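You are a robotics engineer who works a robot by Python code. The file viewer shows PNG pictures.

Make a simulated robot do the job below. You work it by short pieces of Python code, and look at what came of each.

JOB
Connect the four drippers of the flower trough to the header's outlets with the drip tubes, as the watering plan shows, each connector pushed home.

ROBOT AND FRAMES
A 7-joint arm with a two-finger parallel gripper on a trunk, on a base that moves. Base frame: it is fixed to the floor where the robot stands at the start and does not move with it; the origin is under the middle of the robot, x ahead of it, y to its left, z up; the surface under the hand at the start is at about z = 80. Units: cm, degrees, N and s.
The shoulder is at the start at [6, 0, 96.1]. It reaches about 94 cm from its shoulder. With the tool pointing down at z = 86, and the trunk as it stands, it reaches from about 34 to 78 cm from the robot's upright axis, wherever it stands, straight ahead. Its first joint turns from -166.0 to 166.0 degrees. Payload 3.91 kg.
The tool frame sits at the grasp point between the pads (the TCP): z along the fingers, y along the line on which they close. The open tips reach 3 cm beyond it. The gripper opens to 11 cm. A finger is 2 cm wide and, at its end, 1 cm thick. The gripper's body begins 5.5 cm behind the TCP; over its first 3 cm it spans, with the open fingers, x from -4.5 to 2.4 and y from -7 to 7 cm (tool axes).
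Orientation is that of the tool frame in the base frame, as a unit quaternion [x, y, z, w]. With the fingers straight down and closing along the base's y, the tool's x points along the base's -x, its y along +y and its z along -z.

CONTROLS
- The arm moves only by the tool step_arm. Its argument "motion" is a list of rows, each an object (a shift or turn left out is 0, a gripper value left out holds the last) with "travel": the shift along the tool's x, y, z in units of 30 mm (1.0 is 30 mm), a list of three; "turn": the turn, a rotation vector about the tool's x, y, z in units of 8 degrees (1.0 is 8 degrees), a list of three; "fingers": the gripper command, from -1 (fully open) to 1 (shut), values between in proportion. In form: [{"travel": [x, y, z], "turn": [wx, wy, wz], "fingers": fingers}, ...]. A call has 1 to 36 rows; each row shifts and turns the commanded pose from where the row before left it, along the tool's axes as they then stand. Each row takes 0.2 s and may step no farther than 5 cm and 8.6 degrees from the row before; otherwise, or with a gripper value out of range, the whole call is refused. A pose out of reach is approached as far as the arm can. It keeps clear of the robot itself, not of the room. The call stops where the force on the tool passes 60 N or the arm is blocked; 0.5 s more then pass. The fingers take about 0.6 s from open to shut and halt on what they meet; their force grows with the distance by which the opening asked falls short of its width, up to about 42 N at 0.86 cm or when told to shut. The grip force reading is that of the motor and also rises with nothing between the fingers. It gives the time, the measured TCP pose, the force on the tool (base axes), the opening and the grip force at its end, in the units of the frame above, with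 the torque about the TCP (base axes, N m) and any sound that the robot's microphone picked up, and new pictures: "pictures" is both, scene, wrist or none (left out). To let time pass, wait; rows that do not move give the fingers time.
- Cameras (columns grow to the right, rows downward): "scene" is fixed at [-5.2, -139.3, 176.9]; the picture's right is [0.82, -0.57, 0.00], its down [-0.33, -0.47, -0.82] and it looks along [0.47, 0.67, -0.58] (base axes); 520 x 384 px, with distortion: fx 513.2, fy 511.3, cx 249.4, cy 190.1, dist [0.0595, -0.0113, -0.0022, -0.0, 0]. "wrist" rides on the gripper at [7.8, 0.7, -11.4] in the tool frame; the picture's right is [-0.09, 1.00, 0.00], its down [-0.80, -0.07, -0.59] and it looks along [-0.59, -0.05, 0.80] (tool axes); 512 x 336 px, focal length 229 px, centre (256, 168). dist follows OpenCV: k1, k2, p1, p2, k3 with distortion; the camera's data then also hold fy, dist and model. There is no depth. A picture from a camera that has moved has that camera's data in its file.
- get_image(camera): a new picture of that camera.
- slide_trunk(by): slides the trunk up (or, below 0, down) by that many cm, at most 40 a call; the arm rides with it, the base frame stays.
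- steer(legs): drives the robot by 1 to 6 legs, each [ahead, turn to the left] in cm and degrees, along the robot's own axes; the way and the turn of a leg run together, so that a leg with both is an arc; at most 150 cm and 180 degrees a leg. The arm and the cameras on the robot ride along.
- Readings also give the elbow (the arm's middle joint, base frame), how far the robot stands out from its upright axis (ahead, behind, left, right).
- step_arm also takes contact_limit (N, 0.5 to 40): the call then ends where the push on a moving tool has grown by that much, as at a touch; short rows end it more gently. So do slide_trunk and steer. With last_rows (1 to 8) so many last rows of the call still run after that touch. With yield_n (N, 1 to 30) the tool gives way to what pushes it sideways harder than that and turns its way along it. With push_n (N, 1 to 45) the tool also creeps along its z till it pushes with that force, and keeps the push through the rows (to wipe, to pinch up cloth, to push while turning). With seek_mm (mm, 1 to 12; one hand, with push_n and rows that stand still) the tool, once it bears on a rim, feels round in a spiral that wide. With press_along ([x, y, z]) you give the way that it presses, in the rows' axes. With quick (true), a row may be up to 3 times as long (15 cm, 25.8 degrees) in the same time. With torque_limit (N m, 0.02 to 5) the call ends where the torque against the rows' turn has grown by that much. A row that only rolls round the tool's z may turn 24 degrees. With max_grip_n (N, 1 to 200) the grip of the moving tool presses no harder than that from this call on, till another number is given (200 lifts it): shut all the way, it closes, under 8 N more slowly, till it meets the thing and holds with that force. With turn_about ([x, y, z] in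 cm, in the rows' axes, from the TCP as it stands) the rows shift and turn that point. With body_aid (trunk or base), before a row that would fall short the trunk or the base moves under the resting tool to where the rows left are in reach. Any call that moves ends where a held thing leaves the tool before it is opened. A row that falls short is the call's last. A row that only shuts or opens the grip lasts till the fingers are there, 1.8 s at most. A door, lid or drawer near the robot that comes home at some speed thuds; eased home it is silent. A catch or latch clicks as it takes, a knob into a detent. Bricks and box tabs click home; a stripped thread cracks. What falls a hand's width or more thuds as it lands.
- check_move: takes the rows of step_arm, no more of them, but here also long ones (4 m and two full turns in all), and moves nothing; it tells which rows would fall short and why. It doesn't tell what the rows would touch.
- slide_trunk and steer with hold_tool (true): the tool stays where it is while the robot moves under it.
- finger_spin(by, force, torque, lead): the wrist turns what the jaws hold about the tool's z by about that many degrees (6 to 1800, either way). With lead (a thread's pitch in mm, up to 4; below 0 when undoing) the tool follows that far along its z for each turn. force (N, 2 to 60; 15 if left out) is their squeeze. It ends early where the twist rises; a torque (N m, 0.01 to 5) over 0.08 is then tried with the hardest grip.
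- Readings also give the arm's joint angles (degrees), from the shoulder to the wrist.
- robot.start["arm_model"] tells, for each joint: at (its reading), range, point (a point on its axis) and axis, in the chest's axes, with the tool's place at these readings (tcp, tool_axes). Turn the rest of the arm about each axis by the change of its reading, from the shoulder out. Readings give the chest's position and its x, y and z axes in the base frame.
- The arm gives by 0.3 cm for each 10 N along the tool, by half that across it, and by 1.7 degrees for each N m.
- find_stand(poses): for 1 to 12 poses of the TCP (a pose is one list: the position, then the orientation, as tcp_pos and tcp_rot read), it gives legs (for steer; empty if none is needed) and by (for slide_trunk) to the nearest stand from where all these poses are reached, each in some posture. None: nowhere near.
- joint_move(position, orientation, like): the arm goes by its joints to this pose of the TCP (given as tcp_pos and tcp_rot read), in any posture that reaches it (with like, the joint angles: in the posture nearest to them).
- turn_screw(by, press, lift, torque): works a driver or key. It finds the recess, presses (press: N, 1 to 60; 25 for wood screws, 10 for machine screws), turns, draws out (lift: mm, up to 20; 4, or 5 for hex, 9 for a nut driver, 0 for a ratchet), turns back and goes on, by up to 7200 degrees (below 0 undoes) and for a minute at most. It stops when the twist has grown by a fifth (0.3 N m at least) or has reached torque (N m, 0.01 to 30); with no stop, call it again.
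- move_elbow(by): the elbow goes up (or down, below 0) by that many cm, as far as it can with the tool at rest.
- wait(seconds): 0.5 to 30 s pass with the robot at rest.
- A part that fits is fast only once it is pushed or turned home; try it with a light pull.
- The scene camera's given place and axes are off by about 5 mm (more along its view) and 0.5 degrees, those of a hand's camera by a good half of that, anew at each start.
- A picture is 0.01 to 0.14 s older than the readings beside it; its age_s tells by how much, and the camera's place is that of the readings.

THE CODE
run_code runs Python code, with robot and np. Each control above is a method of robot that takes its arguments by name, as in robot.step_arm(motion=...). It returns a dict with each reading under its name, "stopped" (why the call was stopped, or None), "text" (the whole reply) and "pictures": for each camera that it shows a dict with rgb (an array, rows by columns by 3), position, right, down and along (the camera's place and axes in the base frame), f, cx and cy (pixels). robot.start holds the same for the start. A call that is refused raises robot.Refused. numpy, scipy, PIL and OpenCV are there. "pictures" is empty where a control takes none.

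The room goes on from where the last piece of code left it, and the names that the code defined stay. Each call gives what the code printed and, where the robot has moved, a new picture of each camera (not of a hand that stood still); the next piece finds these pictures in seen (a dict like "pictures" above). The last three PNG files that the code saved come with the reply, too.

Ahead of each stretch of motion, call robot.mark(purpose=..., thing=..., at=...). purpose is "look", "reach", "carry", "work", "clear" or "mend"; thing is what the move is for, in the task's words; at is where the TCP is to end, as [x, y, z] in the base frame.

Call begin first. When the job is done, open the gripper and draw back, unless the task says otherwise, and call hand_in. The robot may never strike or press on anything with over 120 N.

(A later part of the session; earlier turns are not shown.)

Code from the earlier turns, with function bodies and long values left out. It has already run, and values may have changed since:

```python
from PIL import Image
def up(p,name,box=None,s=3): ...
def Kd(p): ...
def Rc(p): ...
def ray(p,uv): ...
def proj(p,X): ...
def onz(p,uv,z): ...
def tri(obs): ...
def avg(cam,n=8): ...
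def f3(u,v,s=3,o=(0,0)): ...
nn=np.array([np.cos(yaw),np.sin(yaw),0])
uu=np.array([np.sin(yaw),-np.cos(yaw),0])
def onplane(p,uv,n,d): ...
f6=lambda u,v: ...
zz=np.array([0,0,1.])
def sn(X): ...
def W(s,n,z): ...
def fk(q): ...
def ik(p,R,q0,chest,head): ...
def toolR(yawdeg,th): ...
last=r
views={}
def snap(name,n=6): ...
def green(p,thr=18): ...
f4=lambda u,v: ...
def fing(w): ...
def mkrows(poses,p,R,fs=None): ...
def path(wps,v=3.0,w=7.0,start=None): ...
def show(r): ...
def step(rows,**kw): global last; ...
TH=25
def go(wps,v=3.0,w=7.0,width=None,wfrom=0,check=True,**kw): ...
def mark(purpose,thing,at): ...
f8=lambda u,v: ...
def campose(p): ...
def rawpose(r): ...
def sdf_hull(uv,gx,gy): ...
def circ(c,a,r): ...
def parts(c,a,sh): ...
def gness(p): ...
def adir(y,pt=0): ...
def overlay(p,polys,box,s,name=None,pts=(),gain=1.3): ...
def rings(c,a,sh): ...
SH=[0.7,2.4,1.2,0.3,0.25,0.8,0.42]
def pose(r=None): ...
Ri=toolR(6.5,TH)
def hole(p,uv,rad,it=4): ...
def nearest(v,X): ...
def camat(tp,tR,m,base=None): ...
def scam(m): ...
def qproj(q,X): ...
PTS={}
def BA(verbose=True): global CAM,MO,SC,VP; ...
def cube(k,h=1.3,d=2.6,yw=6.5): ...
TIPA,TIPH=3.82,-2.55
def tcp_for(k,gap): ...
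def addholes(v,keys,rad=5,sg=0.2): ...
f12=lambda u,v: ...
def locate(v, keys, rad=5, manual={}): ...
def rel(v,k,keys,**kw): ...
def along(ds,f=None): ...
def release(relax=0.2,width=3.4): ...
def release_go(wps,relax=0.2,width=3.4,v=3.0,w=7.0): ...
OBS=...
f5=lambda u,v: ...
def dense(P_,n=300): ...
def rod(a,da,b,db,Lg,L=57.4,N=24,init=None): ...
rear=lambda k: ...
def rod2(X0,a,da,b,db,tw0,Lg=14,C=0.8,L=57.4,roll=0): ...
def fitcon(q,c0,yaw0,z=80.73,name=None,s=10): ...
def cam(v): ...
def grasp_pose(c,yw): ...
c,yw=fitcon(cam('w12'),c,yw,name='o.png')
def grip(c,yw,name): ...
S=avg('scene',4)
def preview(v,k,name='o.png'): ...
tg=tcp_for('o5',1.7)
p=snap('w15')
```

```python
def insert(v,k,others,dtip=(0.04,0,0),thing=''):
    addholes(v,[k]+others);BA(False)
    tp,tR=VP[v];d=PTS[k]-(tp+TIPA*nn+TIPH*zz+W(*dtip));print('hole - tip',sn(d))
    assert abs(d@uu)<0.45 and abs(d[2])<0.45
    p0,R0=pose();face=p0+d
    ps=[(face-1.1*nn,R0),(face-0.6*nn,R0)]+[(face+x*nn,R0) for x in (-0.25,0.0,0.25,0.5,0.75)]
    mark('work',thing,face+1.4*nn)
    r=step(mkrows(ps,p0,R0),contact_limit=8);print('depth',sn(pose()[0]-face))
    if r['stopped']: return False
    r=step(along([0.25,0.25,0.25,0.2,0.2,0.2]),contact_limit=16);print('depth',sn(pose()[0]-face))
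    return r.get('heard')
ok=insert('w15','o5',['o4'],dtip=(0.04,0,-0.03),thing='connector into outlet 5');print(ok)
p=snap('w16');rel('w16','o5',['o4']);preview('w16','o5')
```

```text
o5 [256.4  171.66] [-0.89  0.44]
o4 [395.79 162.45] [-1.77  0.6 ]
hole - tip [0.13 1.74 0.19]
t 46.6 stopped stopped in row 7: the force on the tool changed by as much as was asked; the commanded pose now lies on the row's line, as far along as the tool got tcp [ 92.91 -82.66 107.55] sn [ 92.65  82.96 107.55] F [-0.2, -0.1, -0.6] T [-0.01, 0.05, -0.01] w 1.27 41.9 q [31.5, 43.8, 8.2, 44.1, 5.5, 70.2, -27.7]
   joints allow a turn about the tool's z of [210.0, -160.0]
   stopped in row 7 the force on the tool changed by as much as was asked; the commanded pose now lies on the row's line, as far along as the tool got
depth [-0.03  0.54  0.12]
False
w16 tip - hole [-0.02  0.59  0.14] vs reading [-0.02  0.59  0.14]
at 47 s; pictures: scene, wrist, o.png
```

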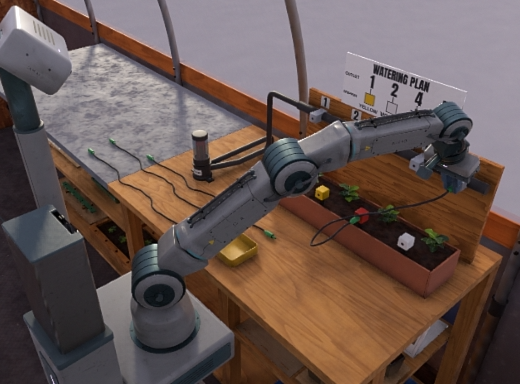

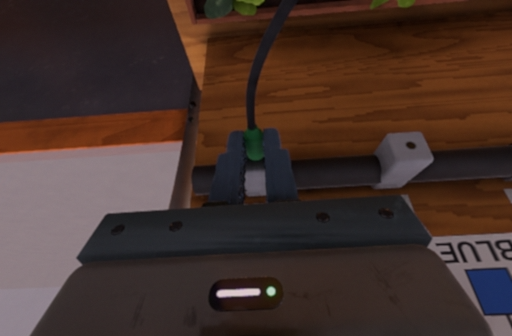

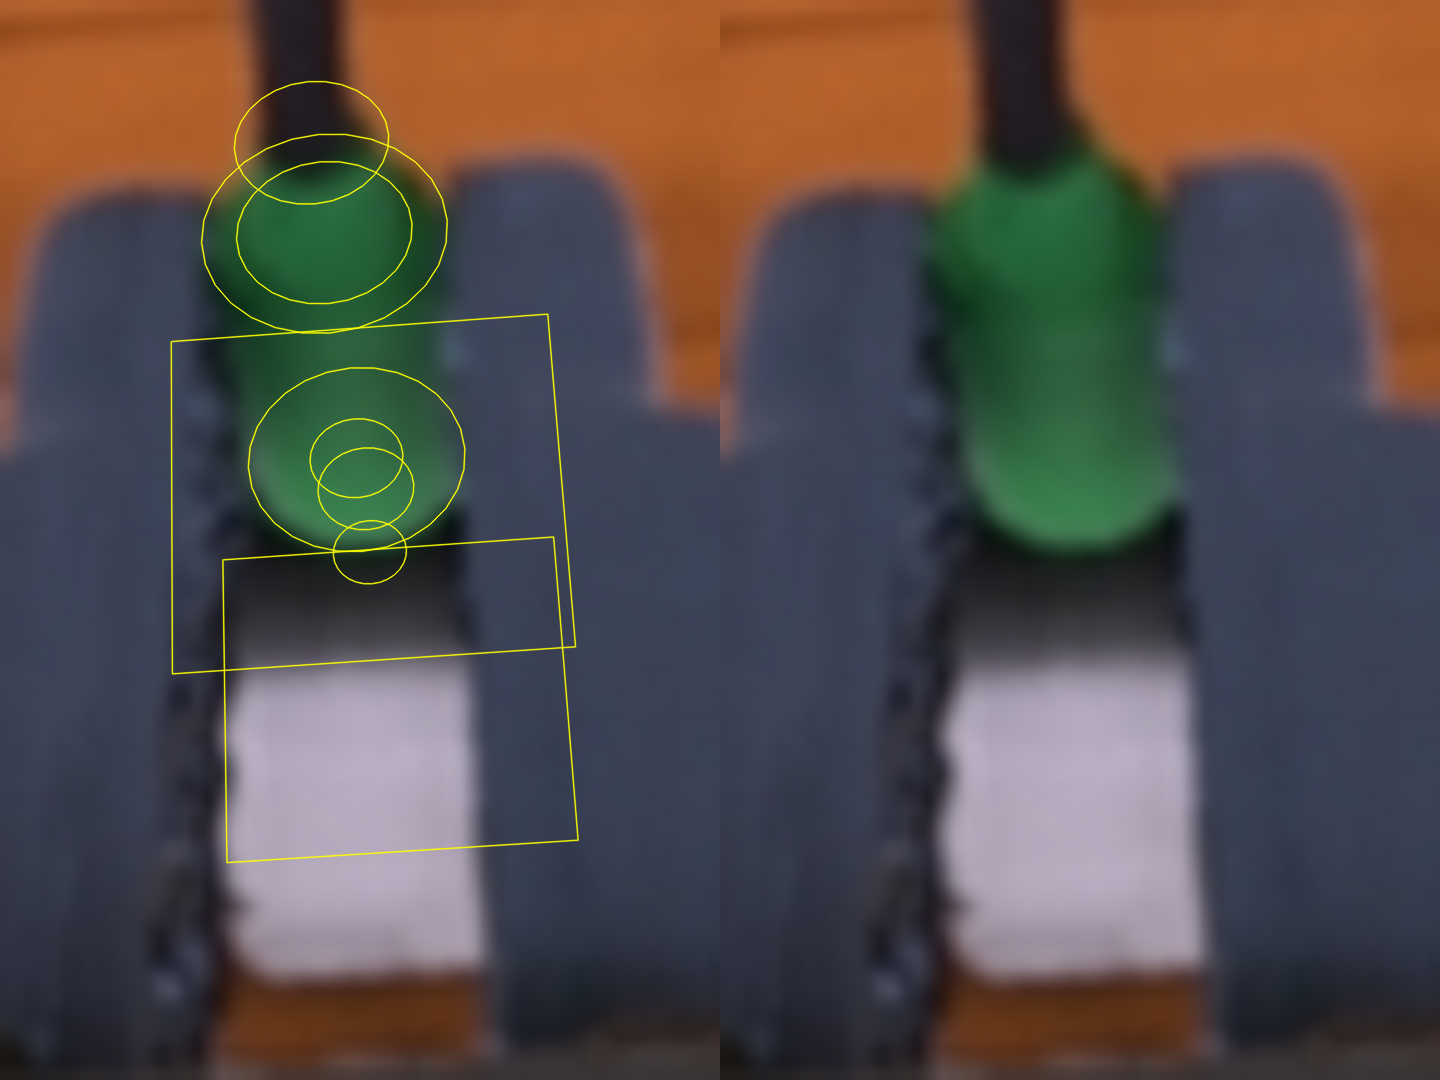

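```python
r=step(along([0.25,0.25,0.25,0.2,0.2,0.2,0.15]),contact_limit=18)
p=snap('w17');rel('w17','o5',['o4']);preview('w17','o5')
```

```text
t 48.5 stopped stopped in row 7: the force on the tool changed by as much as was asked; the commanded pose now lies on the row's line, as far along as the tool got tcp [ 93.46 -82.63 107.48] sn [ 92.68  83.51 107.48] F [-6.7, 2.2, -1.4] T [0.05, 0.13, -0.05] w 1.27 42.2 q [30.9, 46.0, 8.0, 39.9, 5.3, 72.8, -27.2]
   joints allow a turn about the tool's z of [210.0, -150.0]
   heard snap
   stopped in row 7 the force on the tool changed by as much as was asked; the commanded pose now lies on the row's line, as far along as the tool got
w17 tip - hole [-0.01  1.13  0.17] vs reading [0.03 1.14 0.14]
at 48 s; pictures: scene, wrist, o.png
```

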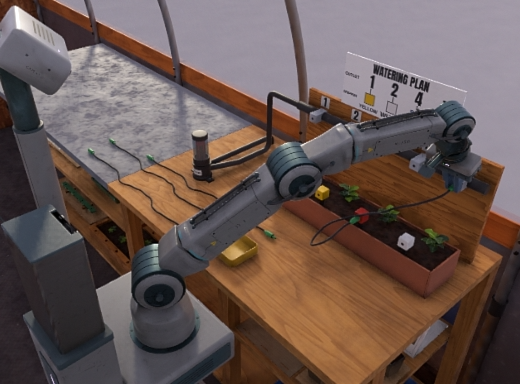

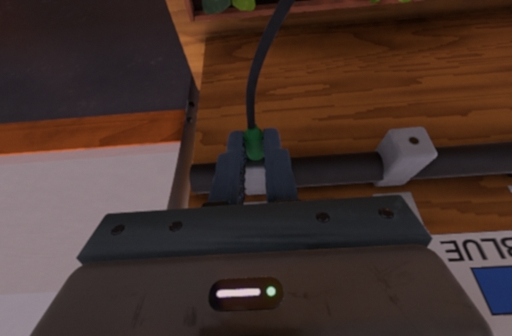

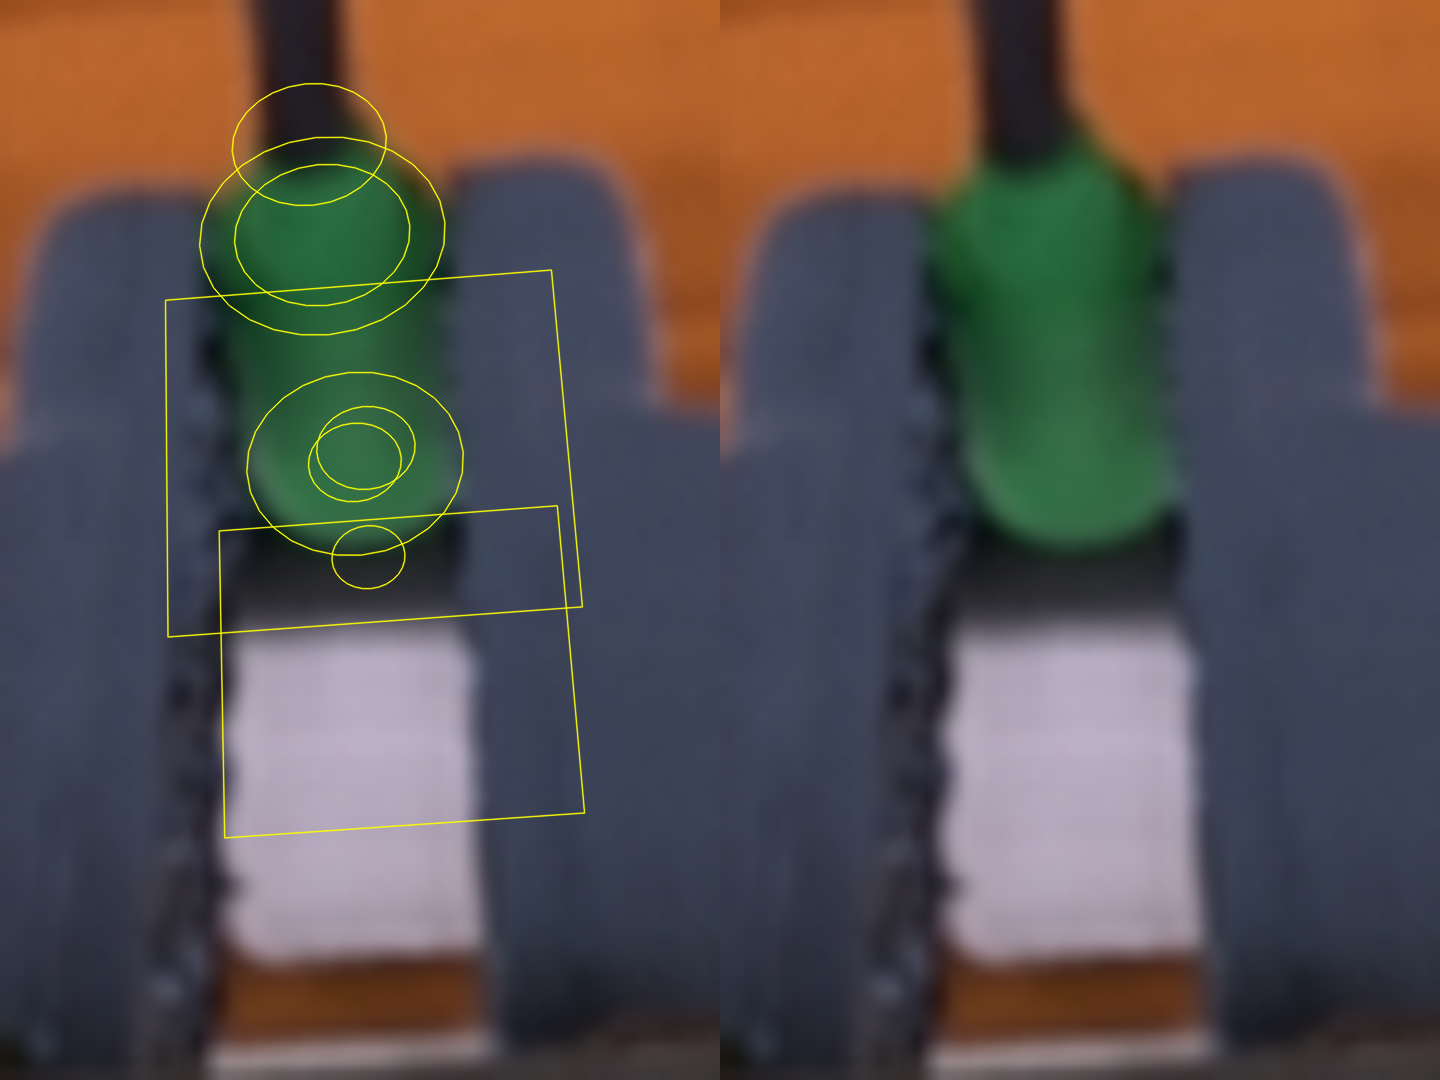

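```python
def tug(thing,k=24.,F=4.5):
    f=-np.array(last['wrist_force'])@nn;b=(f+F)/k;p0=pose()[0]
    mark('work','light pull on the '+thing,p0-0.1*nn)
    r=step(along([-b*0.6,-b*0.4,0,0]));f=np.array(r['mean force'])@nn;mv=(pose()[0]-p0)@nn;print('pull',round(f,1),'moved',round(mv,2));return f,mv
tug('connector in outlet 5')
p=snap('w18');rel('w18','o5',['o4'])
c,yw=fitcon(CAM['w1'],W(54.4,59.3,80.7),-80,name='o.png');print(sn(c),yw)
S=avg('scene',4);Sq=dict(CAM['S']);Sq['rgb']=S['rgb'];print([sn(x) if np.ndim(x) else x for x in fitcon(Sq,c,yw)])
up(S,'s.png',box=(240,90,520,300),s=5)
```

```text
t 49.3 stopped None tcp [ 93.43 -82.58 107.39] sn [ 92.63  83.48 107.39] F [2.3, 0.4, 0.8] T [0.02, -0.08, -0.02] w 1.27 42.3 q [31.3, 44.1, 8.1, 43.8, 5.6, 69.4, -27.2]
   mean force [2.66, 0.3, -0.39]
   joints allow a turn about the tool's z of [210.0, -160.0]
pull 2.7 moved -0.0
w18 tip - hole [-0.07  1.11  0.08] vs reading [0.02 1.14 0.02]
[54.08 59.07 80.73] -81.31186918062546
[array([54.11, 59.  , 80.73]), np.float64(-85.09262003722355)]
at 49 s; pictures: scene, wrist, o.png, s.png
```

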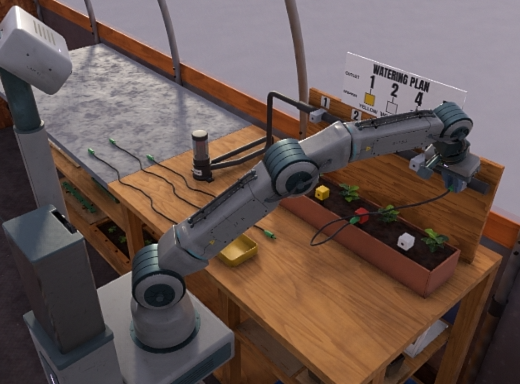

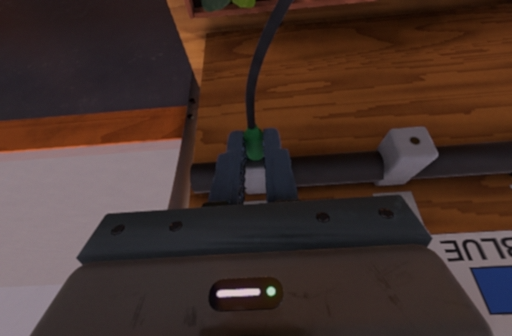

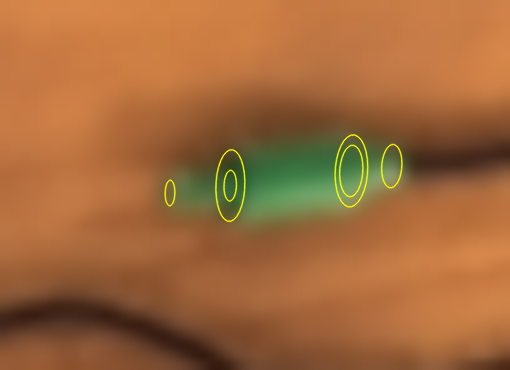

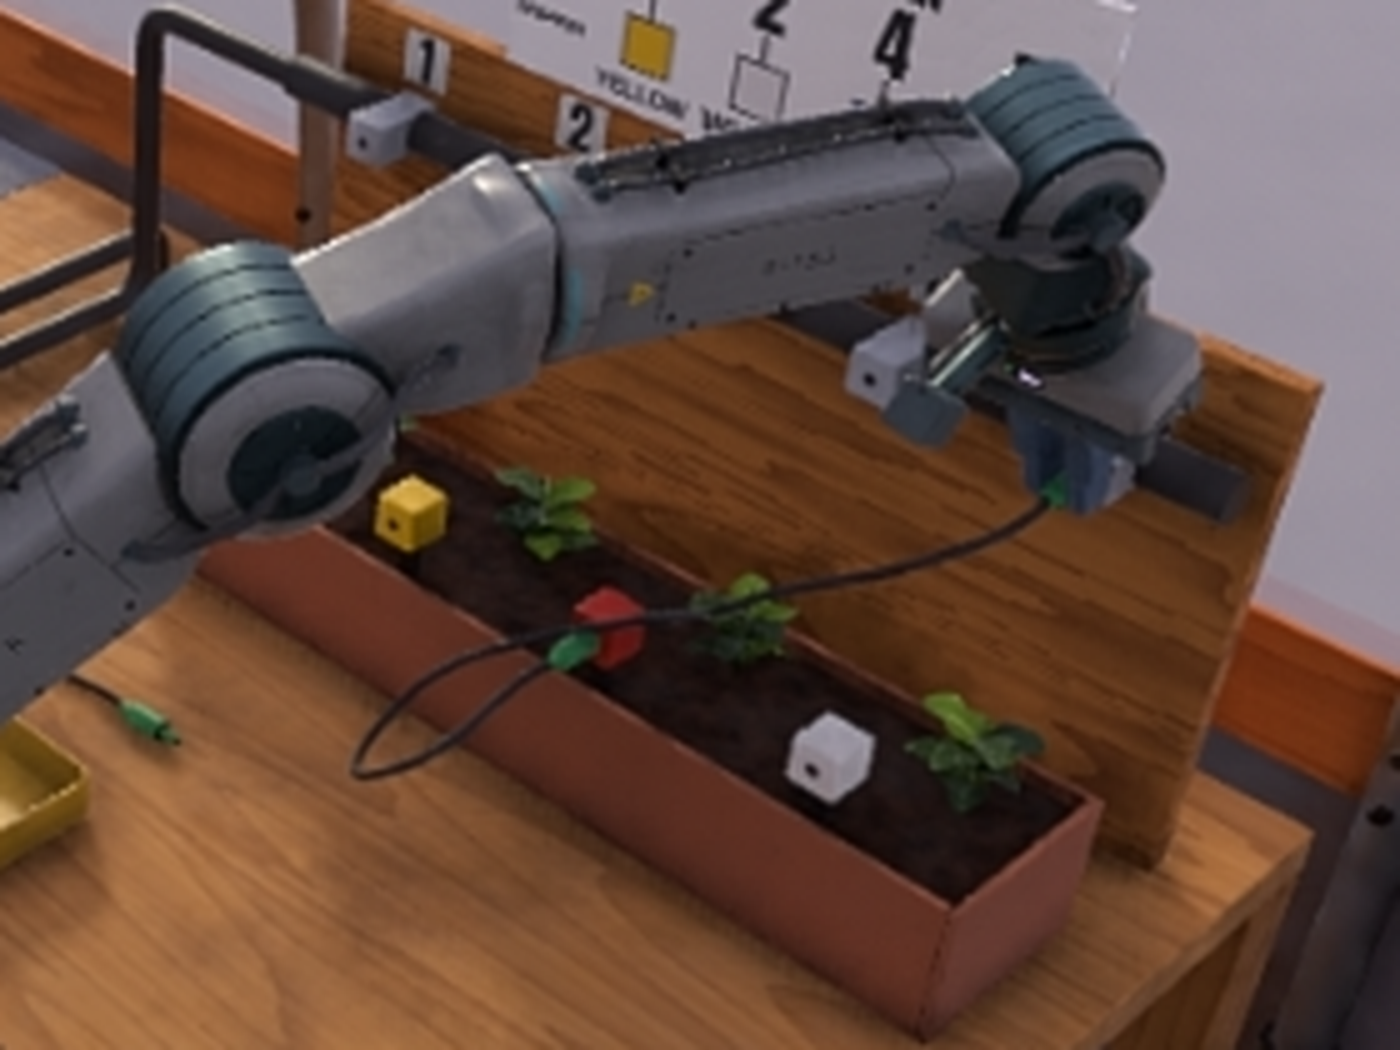

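```python
def letgo(thing,relax=0.15,width=3.4):
    p0,R0=pose();mark('clear',thing,p0);return step(release(relax,width))
g,Rg=grasp_pose(c,-82);pre=g+3.5*zz
letgo('connector in outlet 5',0.12)
p0,R0=pose()
mark('reach','right connector of the second drip tube',g)
go([(p0-1.5*nn+3.2*zz,Ri),(W(76,68,112),toolR(-30,TH)),(W(56,59.8,98),toolR(-76,TH)),(pre,Rg)],v=3.3)
p=snap('w19');c,yw=fitcon(cam('w19'),c,-82,name='o.png');print(sn(c),yw)
S=avg('scene',4);up(S,'s.png',box=(240,90,520,300),s=5)
```

```text
t 49.8 stopped None tcp [ 93.3  -82.74 107.61] sn [ 92.77  83.33 107.61] F [0.1, 0.5, 0.3] T [-0.02, 0.02, 0.02] w 3.37 0.0 q [31.4, 44.4, 8.2, 43.0, 5.7, 70.4, -27.1]
   joints allow a turn about the tool's z of [210.0, -160.0]
t 54.3 stopped None tcp [ 64.56 -46.96  86.47] sn [53.97 58.83 86.47] F [-1.0, 0.3, 0.7] T [0.0, -0.02, -0.02] w 3.37 0.0 q [-15.8, 23.8, 9.0, 116.5, -33.4, 55.5, 135.6]
   joints allow a turn about the tool's z of [40.0, -340.0]
  err [-0.27 -0.05 -0.34] [-0.45 -0.03  0.37] 20 rows
[54.2  59.09 80.73] -80.9104872267894
at 54 s; pictures: scene, wrist, o.png, s.png
```

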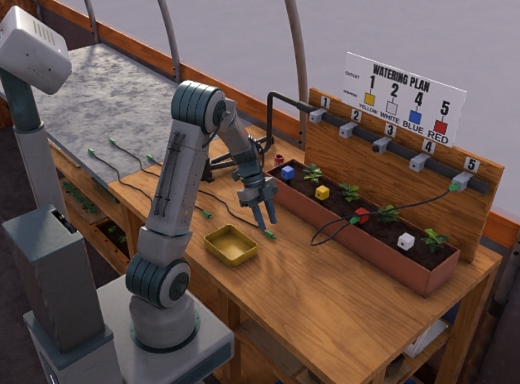

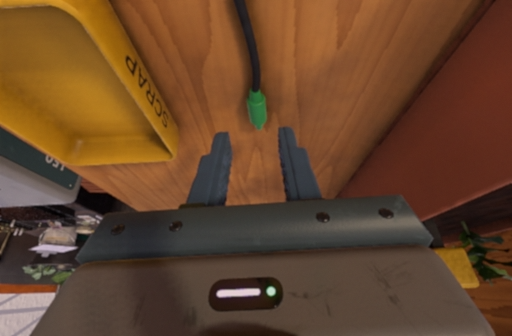

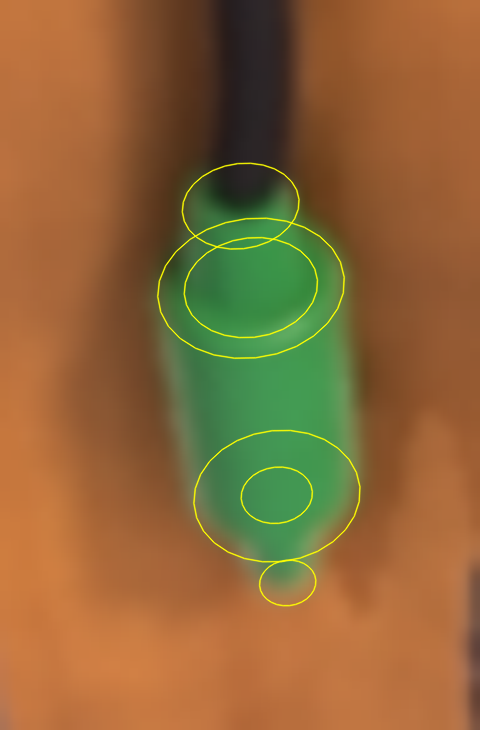

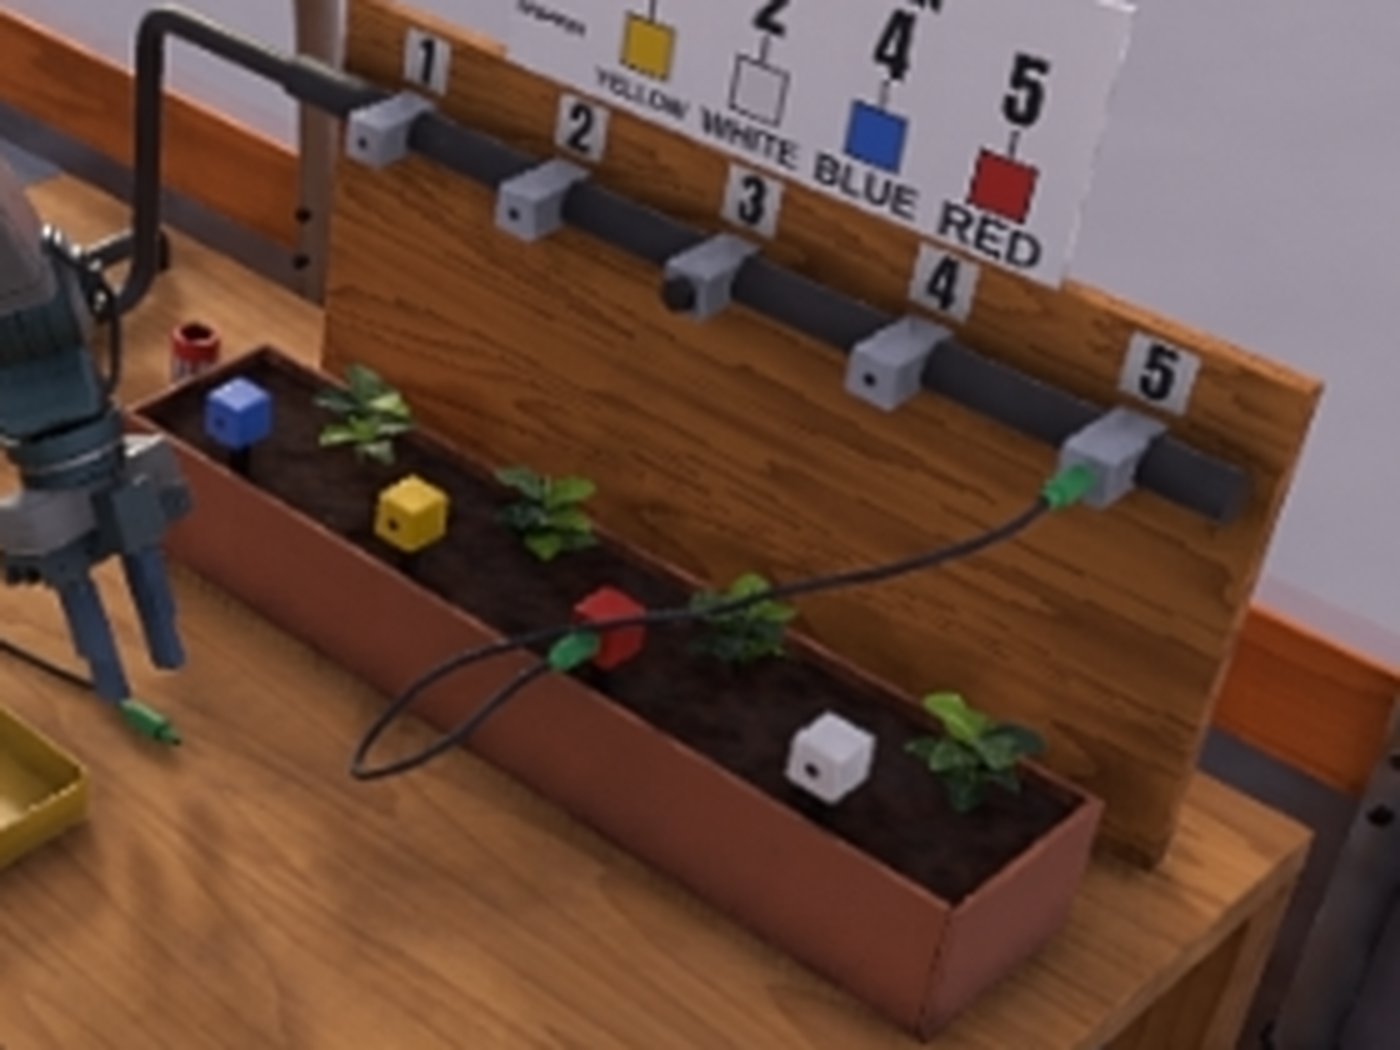

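```python
grip(c,yw,'w20')
```

```text
t 56.1 stopped None tcp [ 65.03 -46.77  83.38] sn [53.83 59.32 83.38] F [-0.4, -0.4, 0.7] T [-0.05, 0.03, -0.02] w 1.2 41.8 q [-16.2, 27.4, 8.1, 116.8, -35.0, 51.2, 137.2]
   mean force [0.03, 0.0, 0.32]
   joints allow a turn about the tool's z of [120.0, -340.0]
at [53.78 59.31 83.44] wanted [53.81 59.08 83.3 ]
at 56 s; pictures: scene, wrist, o.png
```

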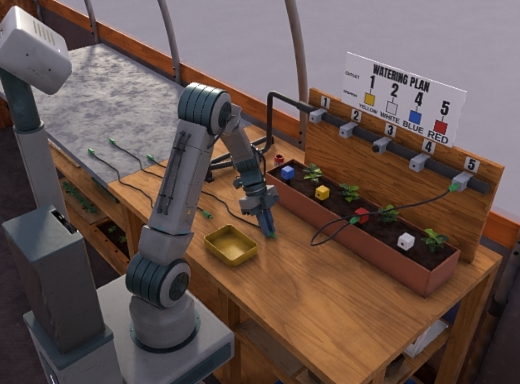

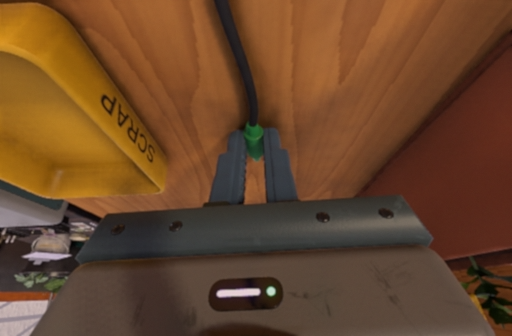

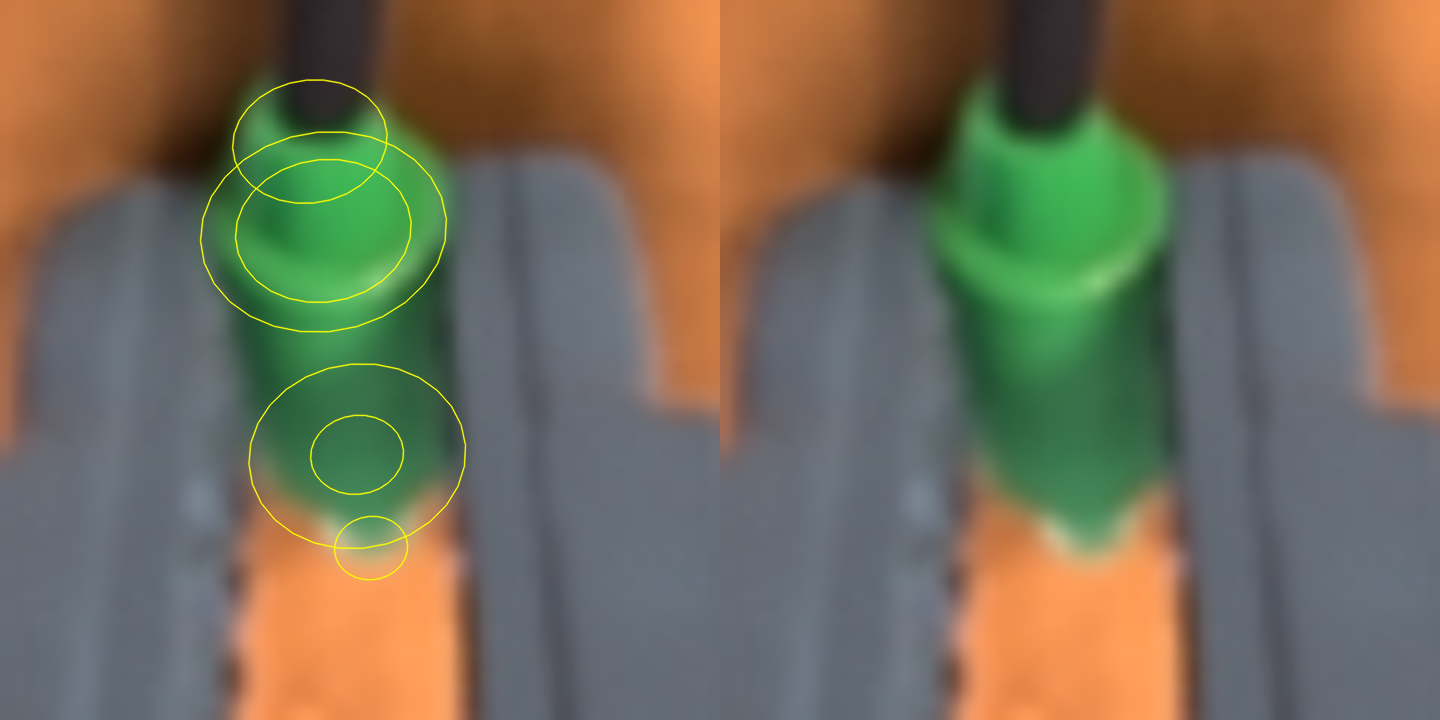

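```python
tg=tcp_for('o4',1.7)+0.14*zz
mark('carry','connector to outlet 4',tg)
go([(W(55,59.5,91),toolR(-78,TH)),(W(62,62,106),toolR(-50,TH)),(W(74,70,114),toolR(-15,TH)),(W(80.5,78.5,113),toolR(4,TH)),(tg,Ri)],v=2.8)
p=snap('w21');preview('w21','o4')
S=avg('scene',4);up(S,'s.png',box=(200,90,480,300),s=5)
```

```text
t 60.9 stopped None tcp [ 89.35 -71.   107.65] sn [ 80.66  80.74 107.65] F [-1.1, 0.6, -0.1] T [0.03, -0.01, -0.01] w 1.2 41.5 q [20.7, 28.7, 3.4, 69.8, 6.7, 57.6, -20.3]
   joints allow a turn about the tool's z of [210.0, -180.0]
  err [ 0.02 -0.05  0.15] [-0.25 -0.27 -0.09] 21 rows
at 61 s; pictures: scene, wrist, o.png, s.png
```

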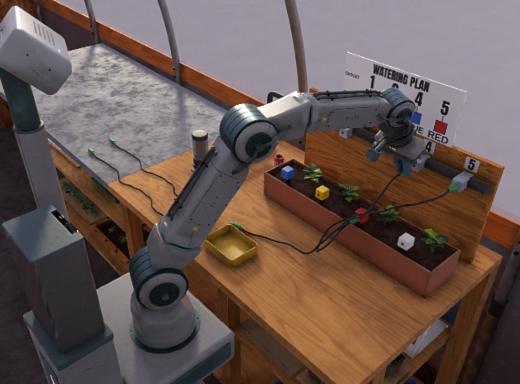

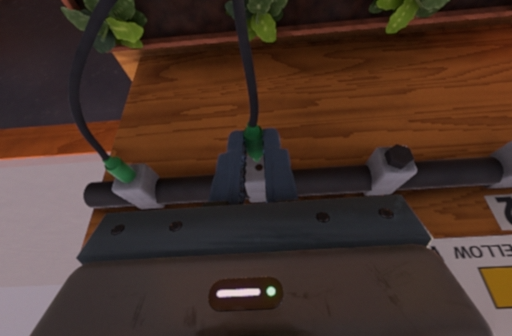

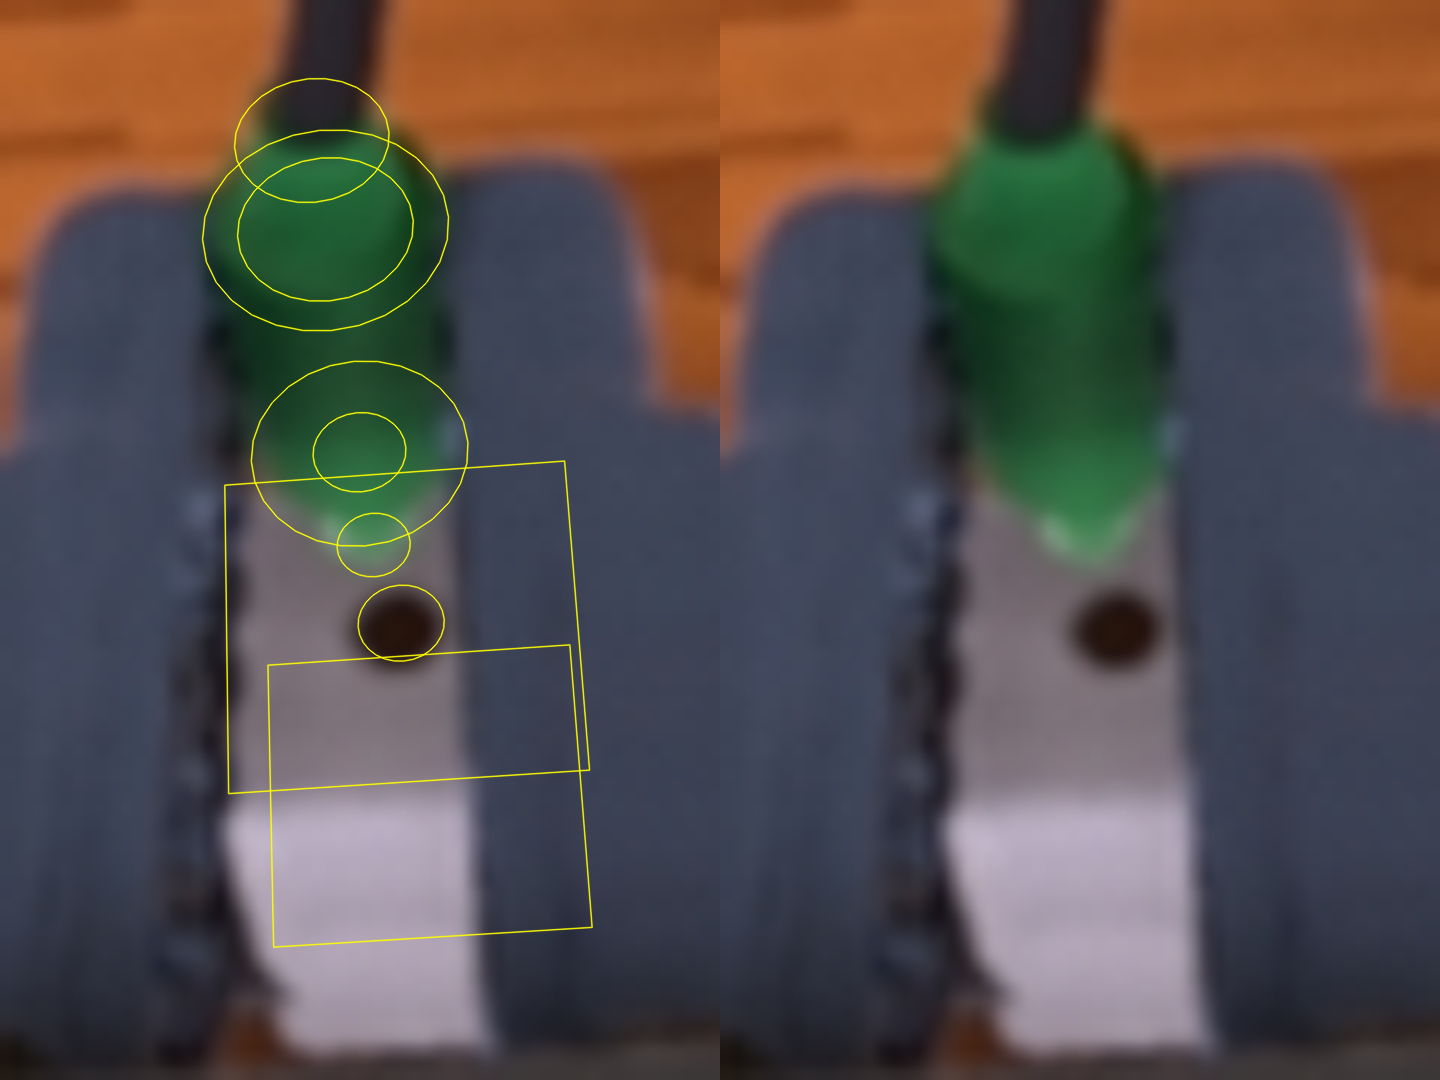

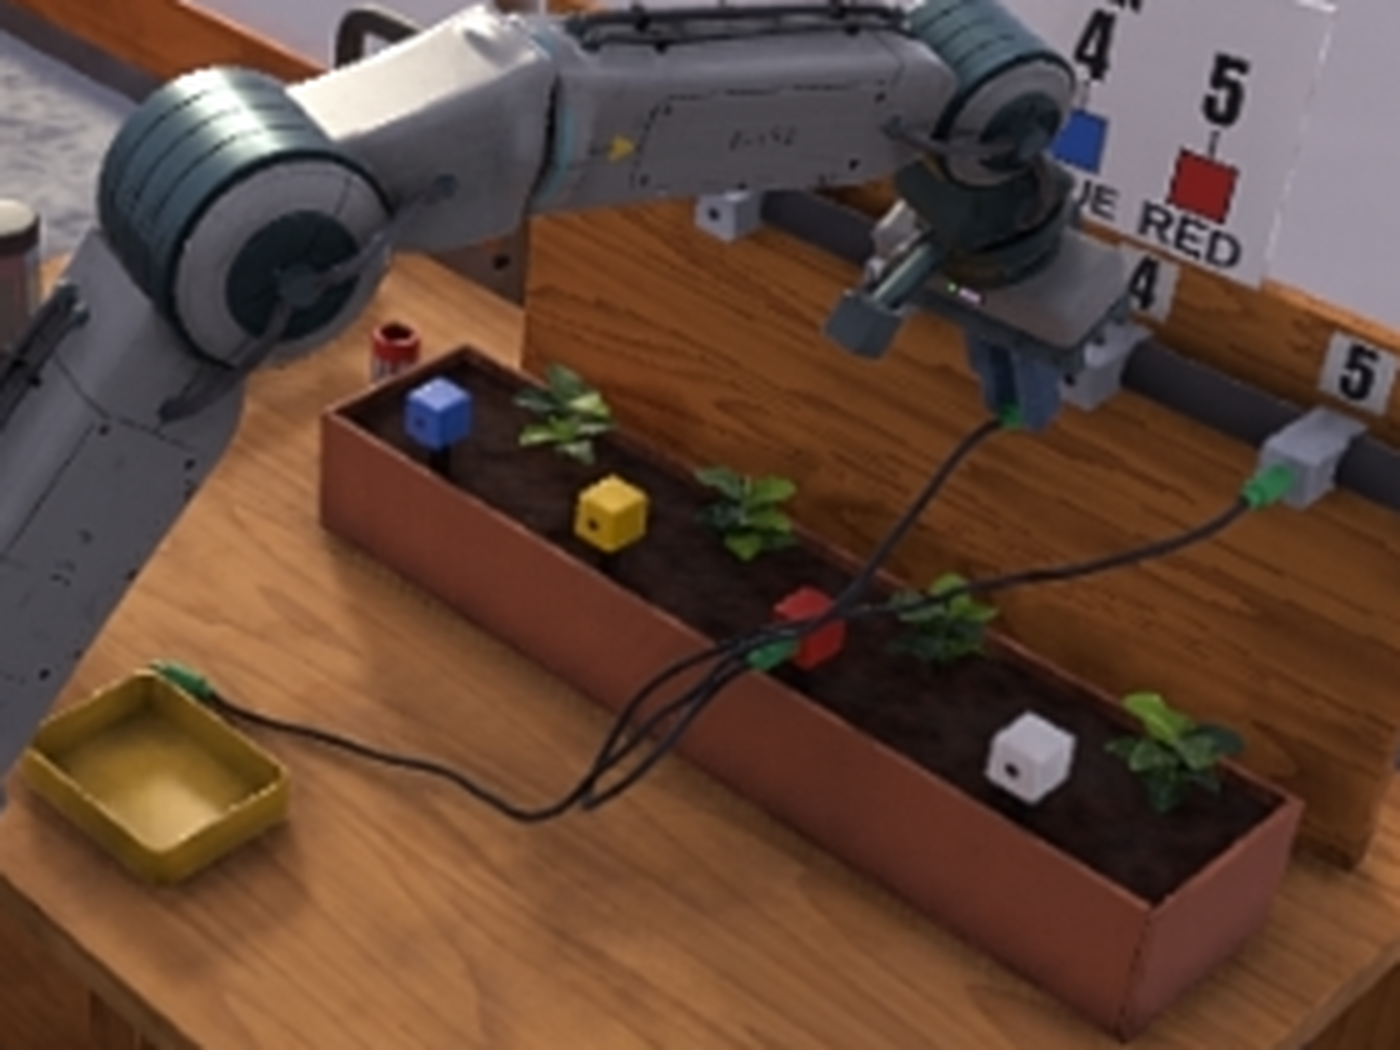

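```python
def insert(v,k,others,dtip=(0.04,0,0),thing='',rad=5,manual=None):
    if manual is None: addholes(v,[k],rad=rad)
    else: OBS.append((v,k,manual,0.25))
    addholes(v,others);BA(False)
    tp,tR=VP[v];d=PTS[k]-(tp+tR@Ri.T@(TIPA*nn+TIPH*zz+W(*dtip)));print('hole - tip',sn(d))
    assert abs(d@uu)<0.5 and abs(d[2])<0.5
    p0,R0=pose();face=p0+d
    ps=[(face+x*nn,R0) for x in (-1.15,-0.7,-0.35,-0.1,0.1,0.3,0.55,0.8,1.05,1.3,1.5,1.7,1.85,2.0)]
    mark('work',thing,face+1.3*nn)
    r=step(mkrows(ps,p0,R0),contact_limit=18);print('depth',sn(pose()[0]-face))
    return r.get('heard')
ok=insert('w21','o4',[],dtip=(0.05,0,-0.12),thing='connector into outlet 4',rad=4.5);print(ok)
p=snap('w22');preview('w22','o4')
```

```text
o4 [258.67 167.01] [-0.26  0.6 ]
hole - tip [-0.09  1.69 -0.14]
t 64.0 stopped None tcp [ 92.14 -70.66 107.65] sn [ 80.64  83.55 107.65] F [-14.6, -2.4, -0.1] T [-0.05, 0.43, -0.04] w 1.2 41.6 q [18.9, 34.8, 2.8, 59.5, 5.4, 62.5, -18.2]
   joints allow a turn about the tool's z of [210.0, -170.0]
   heard snap
depth [-0.01  1.15  0.1 ]
snap
at 64 s; pictures: scene, wrist, o.png
```

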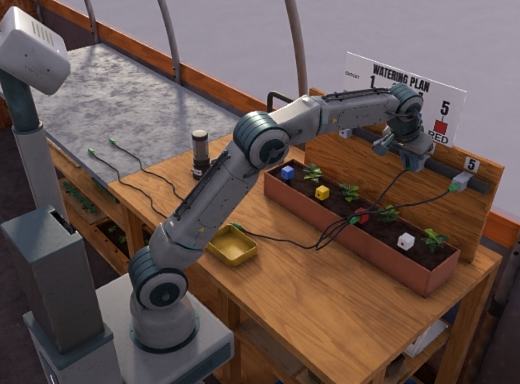

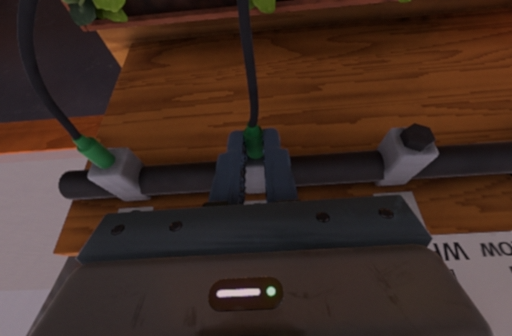

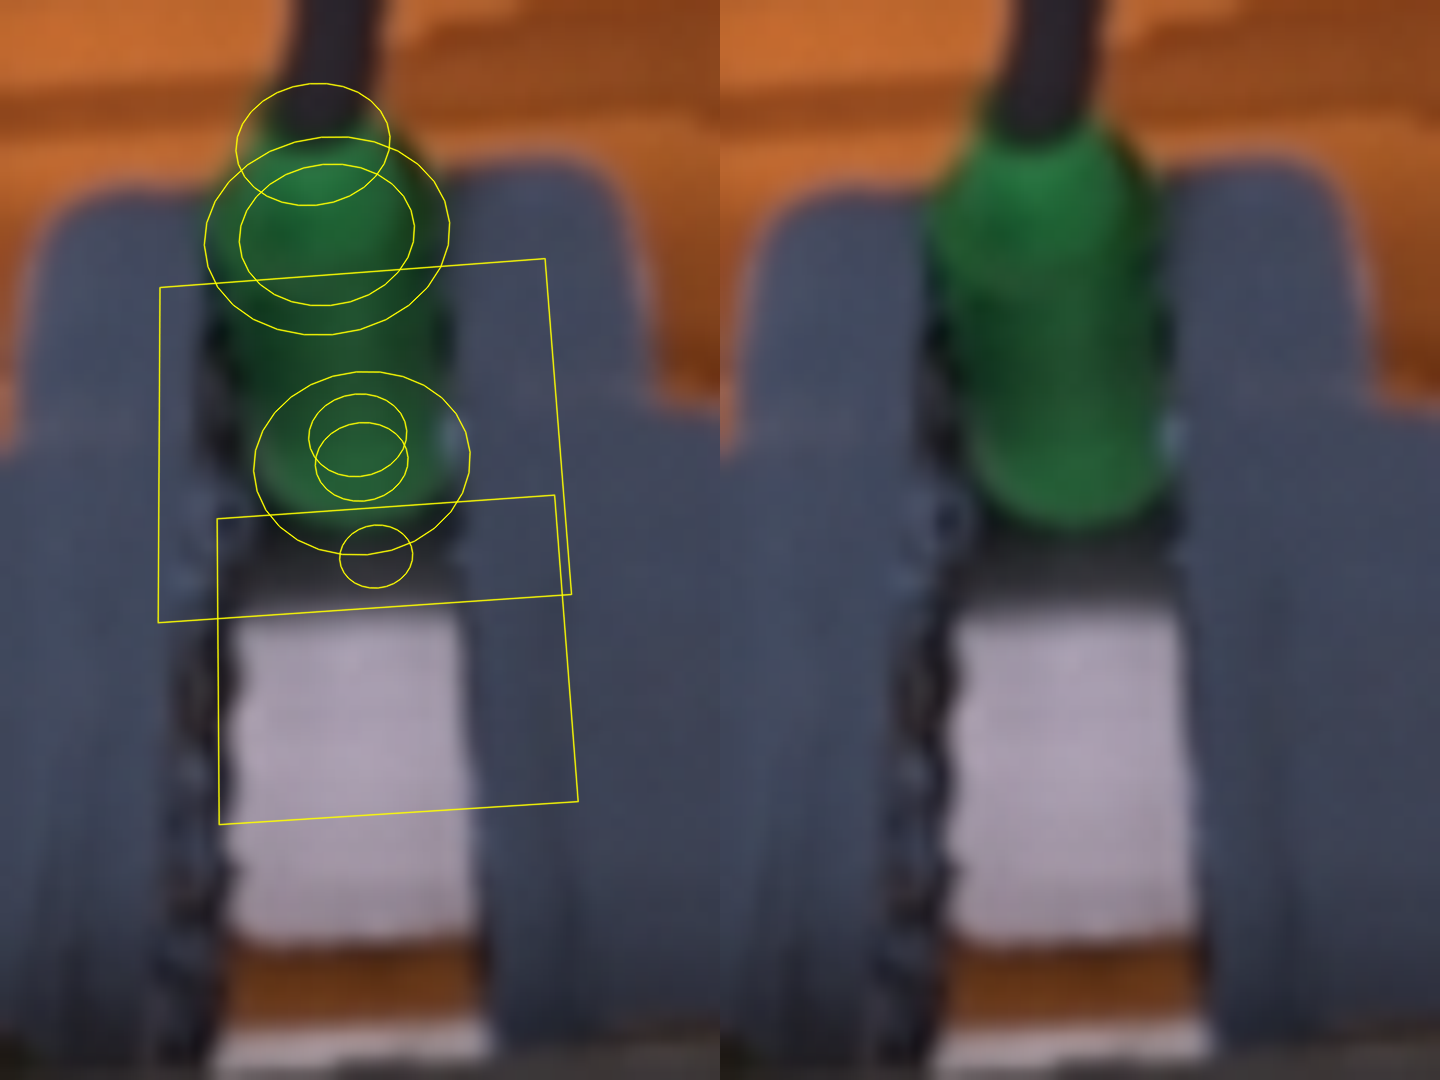

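```python
tug('connector in outlet 4',k=19)
S=avg('scene',8);Sq=dict(CAM['S']);Sq['rgb']=S['rgb']
for cc,st in green(Sq): print(cc,st,sn(onz(Sq,cc,80.9)))
up(S,'s.png',box=(190,190,350,280),s=9)
```

```text
t 64.9 stopped None tcp [ 92.1  -70.71 107.59] sn [ 80.68  83.5  107.59] F [5.9, -1.6, 1.8] T [-0.02, -0.17, -0.05] w 1.2 41.8 q [19.4, 33.2, 3.1, 62.5, 6.0, 59.6, -18.8]
   mean force [5.99, -1.38, 2.33]
   joints allow a turn about the tool's z of [210.0, -170.0]
pull 5.8 moved -0.08
[453.09 186.87] [449 184   9   7  47] [ 77.63 120.04  80.9 ]
[354.03 219.71] [350 217   9   7  35] [67.47 82.59 80.9 ]
at 65 s; pictures: scene, wrist, s.png
```

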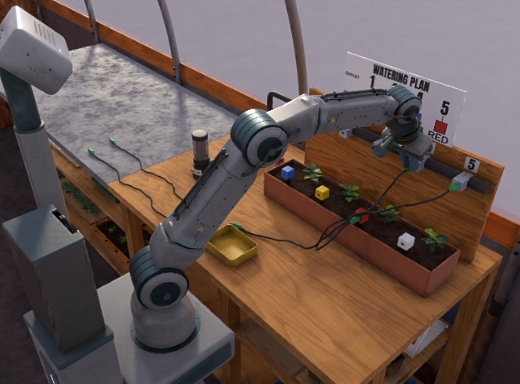

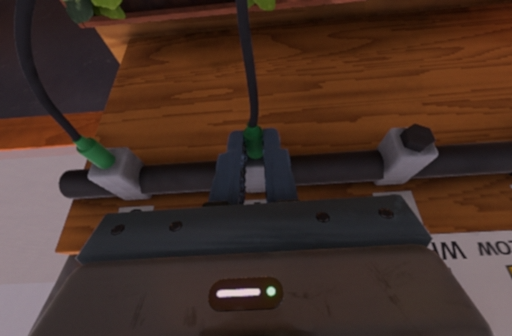

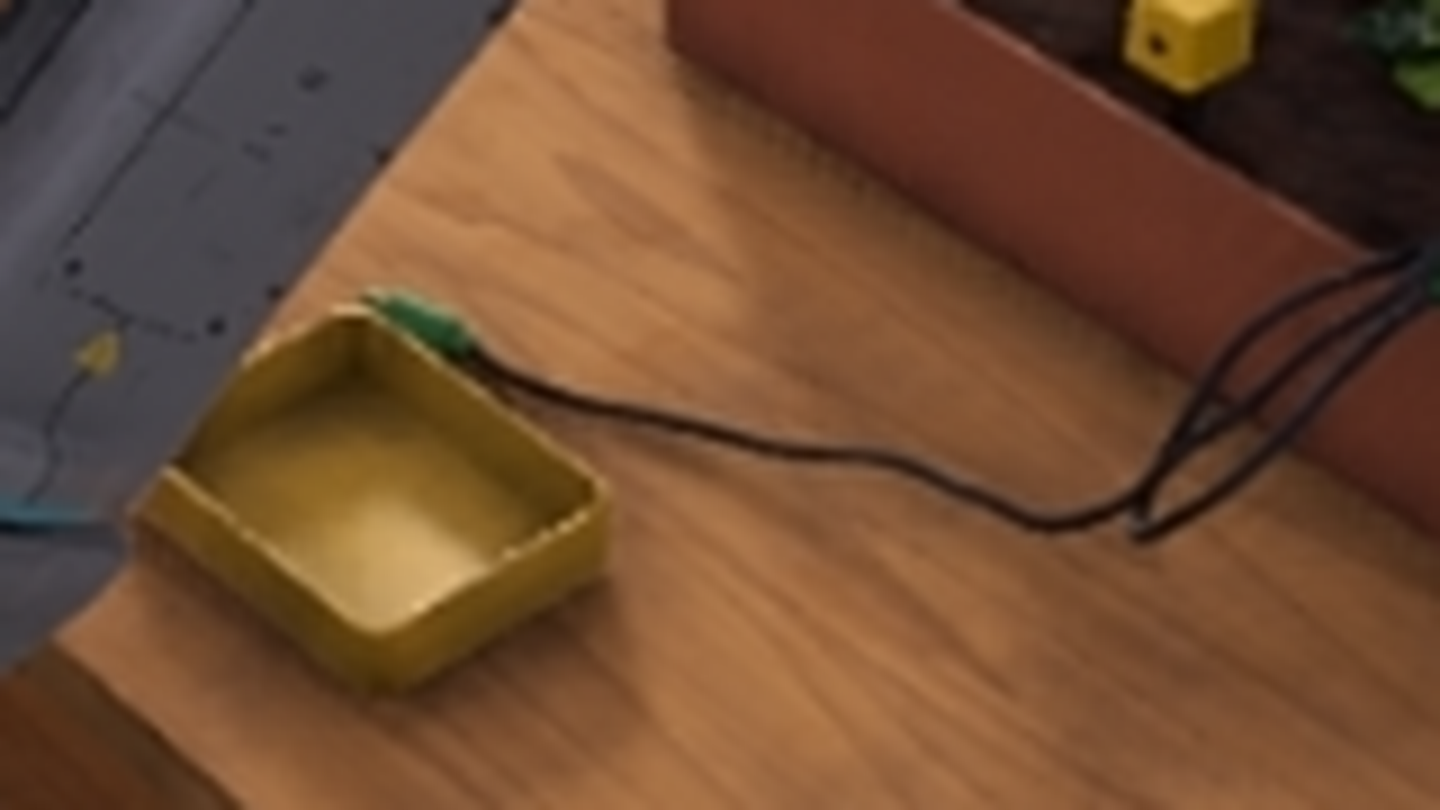

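```python
f9=lambda u,v:f3(u,v,9,(190,190))
a=onz(Sq,f9(470,350),80.8);b=onz(Sq,f9(368,298),80.7);yw=np.degrees(np.arctan2(*(b-a)[[1,0]]));print(sn(a),sn(b),yw)
c=a+0.8*adir(yw);assert 90<yw<120 and sn(c)[1]>52.5
g,Rg=grasp_pose(c,min(yw,104));pre=g+5*zz
letgo('connector in outlet 4',0.25)
p0,R0=pose()
mark('reach','free connector of the outlet 4 tube',g)
go([(p0-1.5*nn+3.2*zz,Ri),(W(62,66,110),toolR(45,TH)),(W(sn(pre)[0]+1.5,sn(pre)[1]+1,98),toolR(95,TH)),(pre,Rg)],v=3.3)
p=snap('w23');c,yw=fitcon(cam('w23'),c,yw,name='o.png');print(sn(c),yw);up(p,'w.png',s=3)
```

```text
[48.15 54.75 80.8 ] [43.73 54.07 80.7 ] 105.2550544425313
t 65.8 stopped None tcp [ 92.07 -70.67 107.58] sn [ 80.64  83.48 107.58] F [0.5, -1.1, -0.5] T [0.03, 0.03, 0.01] w 3.4 0.1 q [19.3, 33.7, 3.2, 61.5, 5.8, 60.8, -19.1]
   joints allow a turn about the tool's z of [210.0, -170.0]
t 70.3 stopped None tcp [ 60.07 -40.66  88.  ] sn [47.2  55.08 88.  ] F [0.2, 0.0, 0.1] T [0.03, 0.03, -0.03] w 3.4 0.1 q [15.9, 17.5, 29.0, 126.3, 27.4, 39.4, -106.5]
   joints allow a turn about the tool's z of [300.0, -150.0]
  err [ 0.3   0.35 -0.27] [ 0.37  0.19 -0.6 ] 20 rows
[46.91 54.9  80.73] 109.02654091798169
at 70 s; pictures: scene, wrist, o.png, w.png
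```

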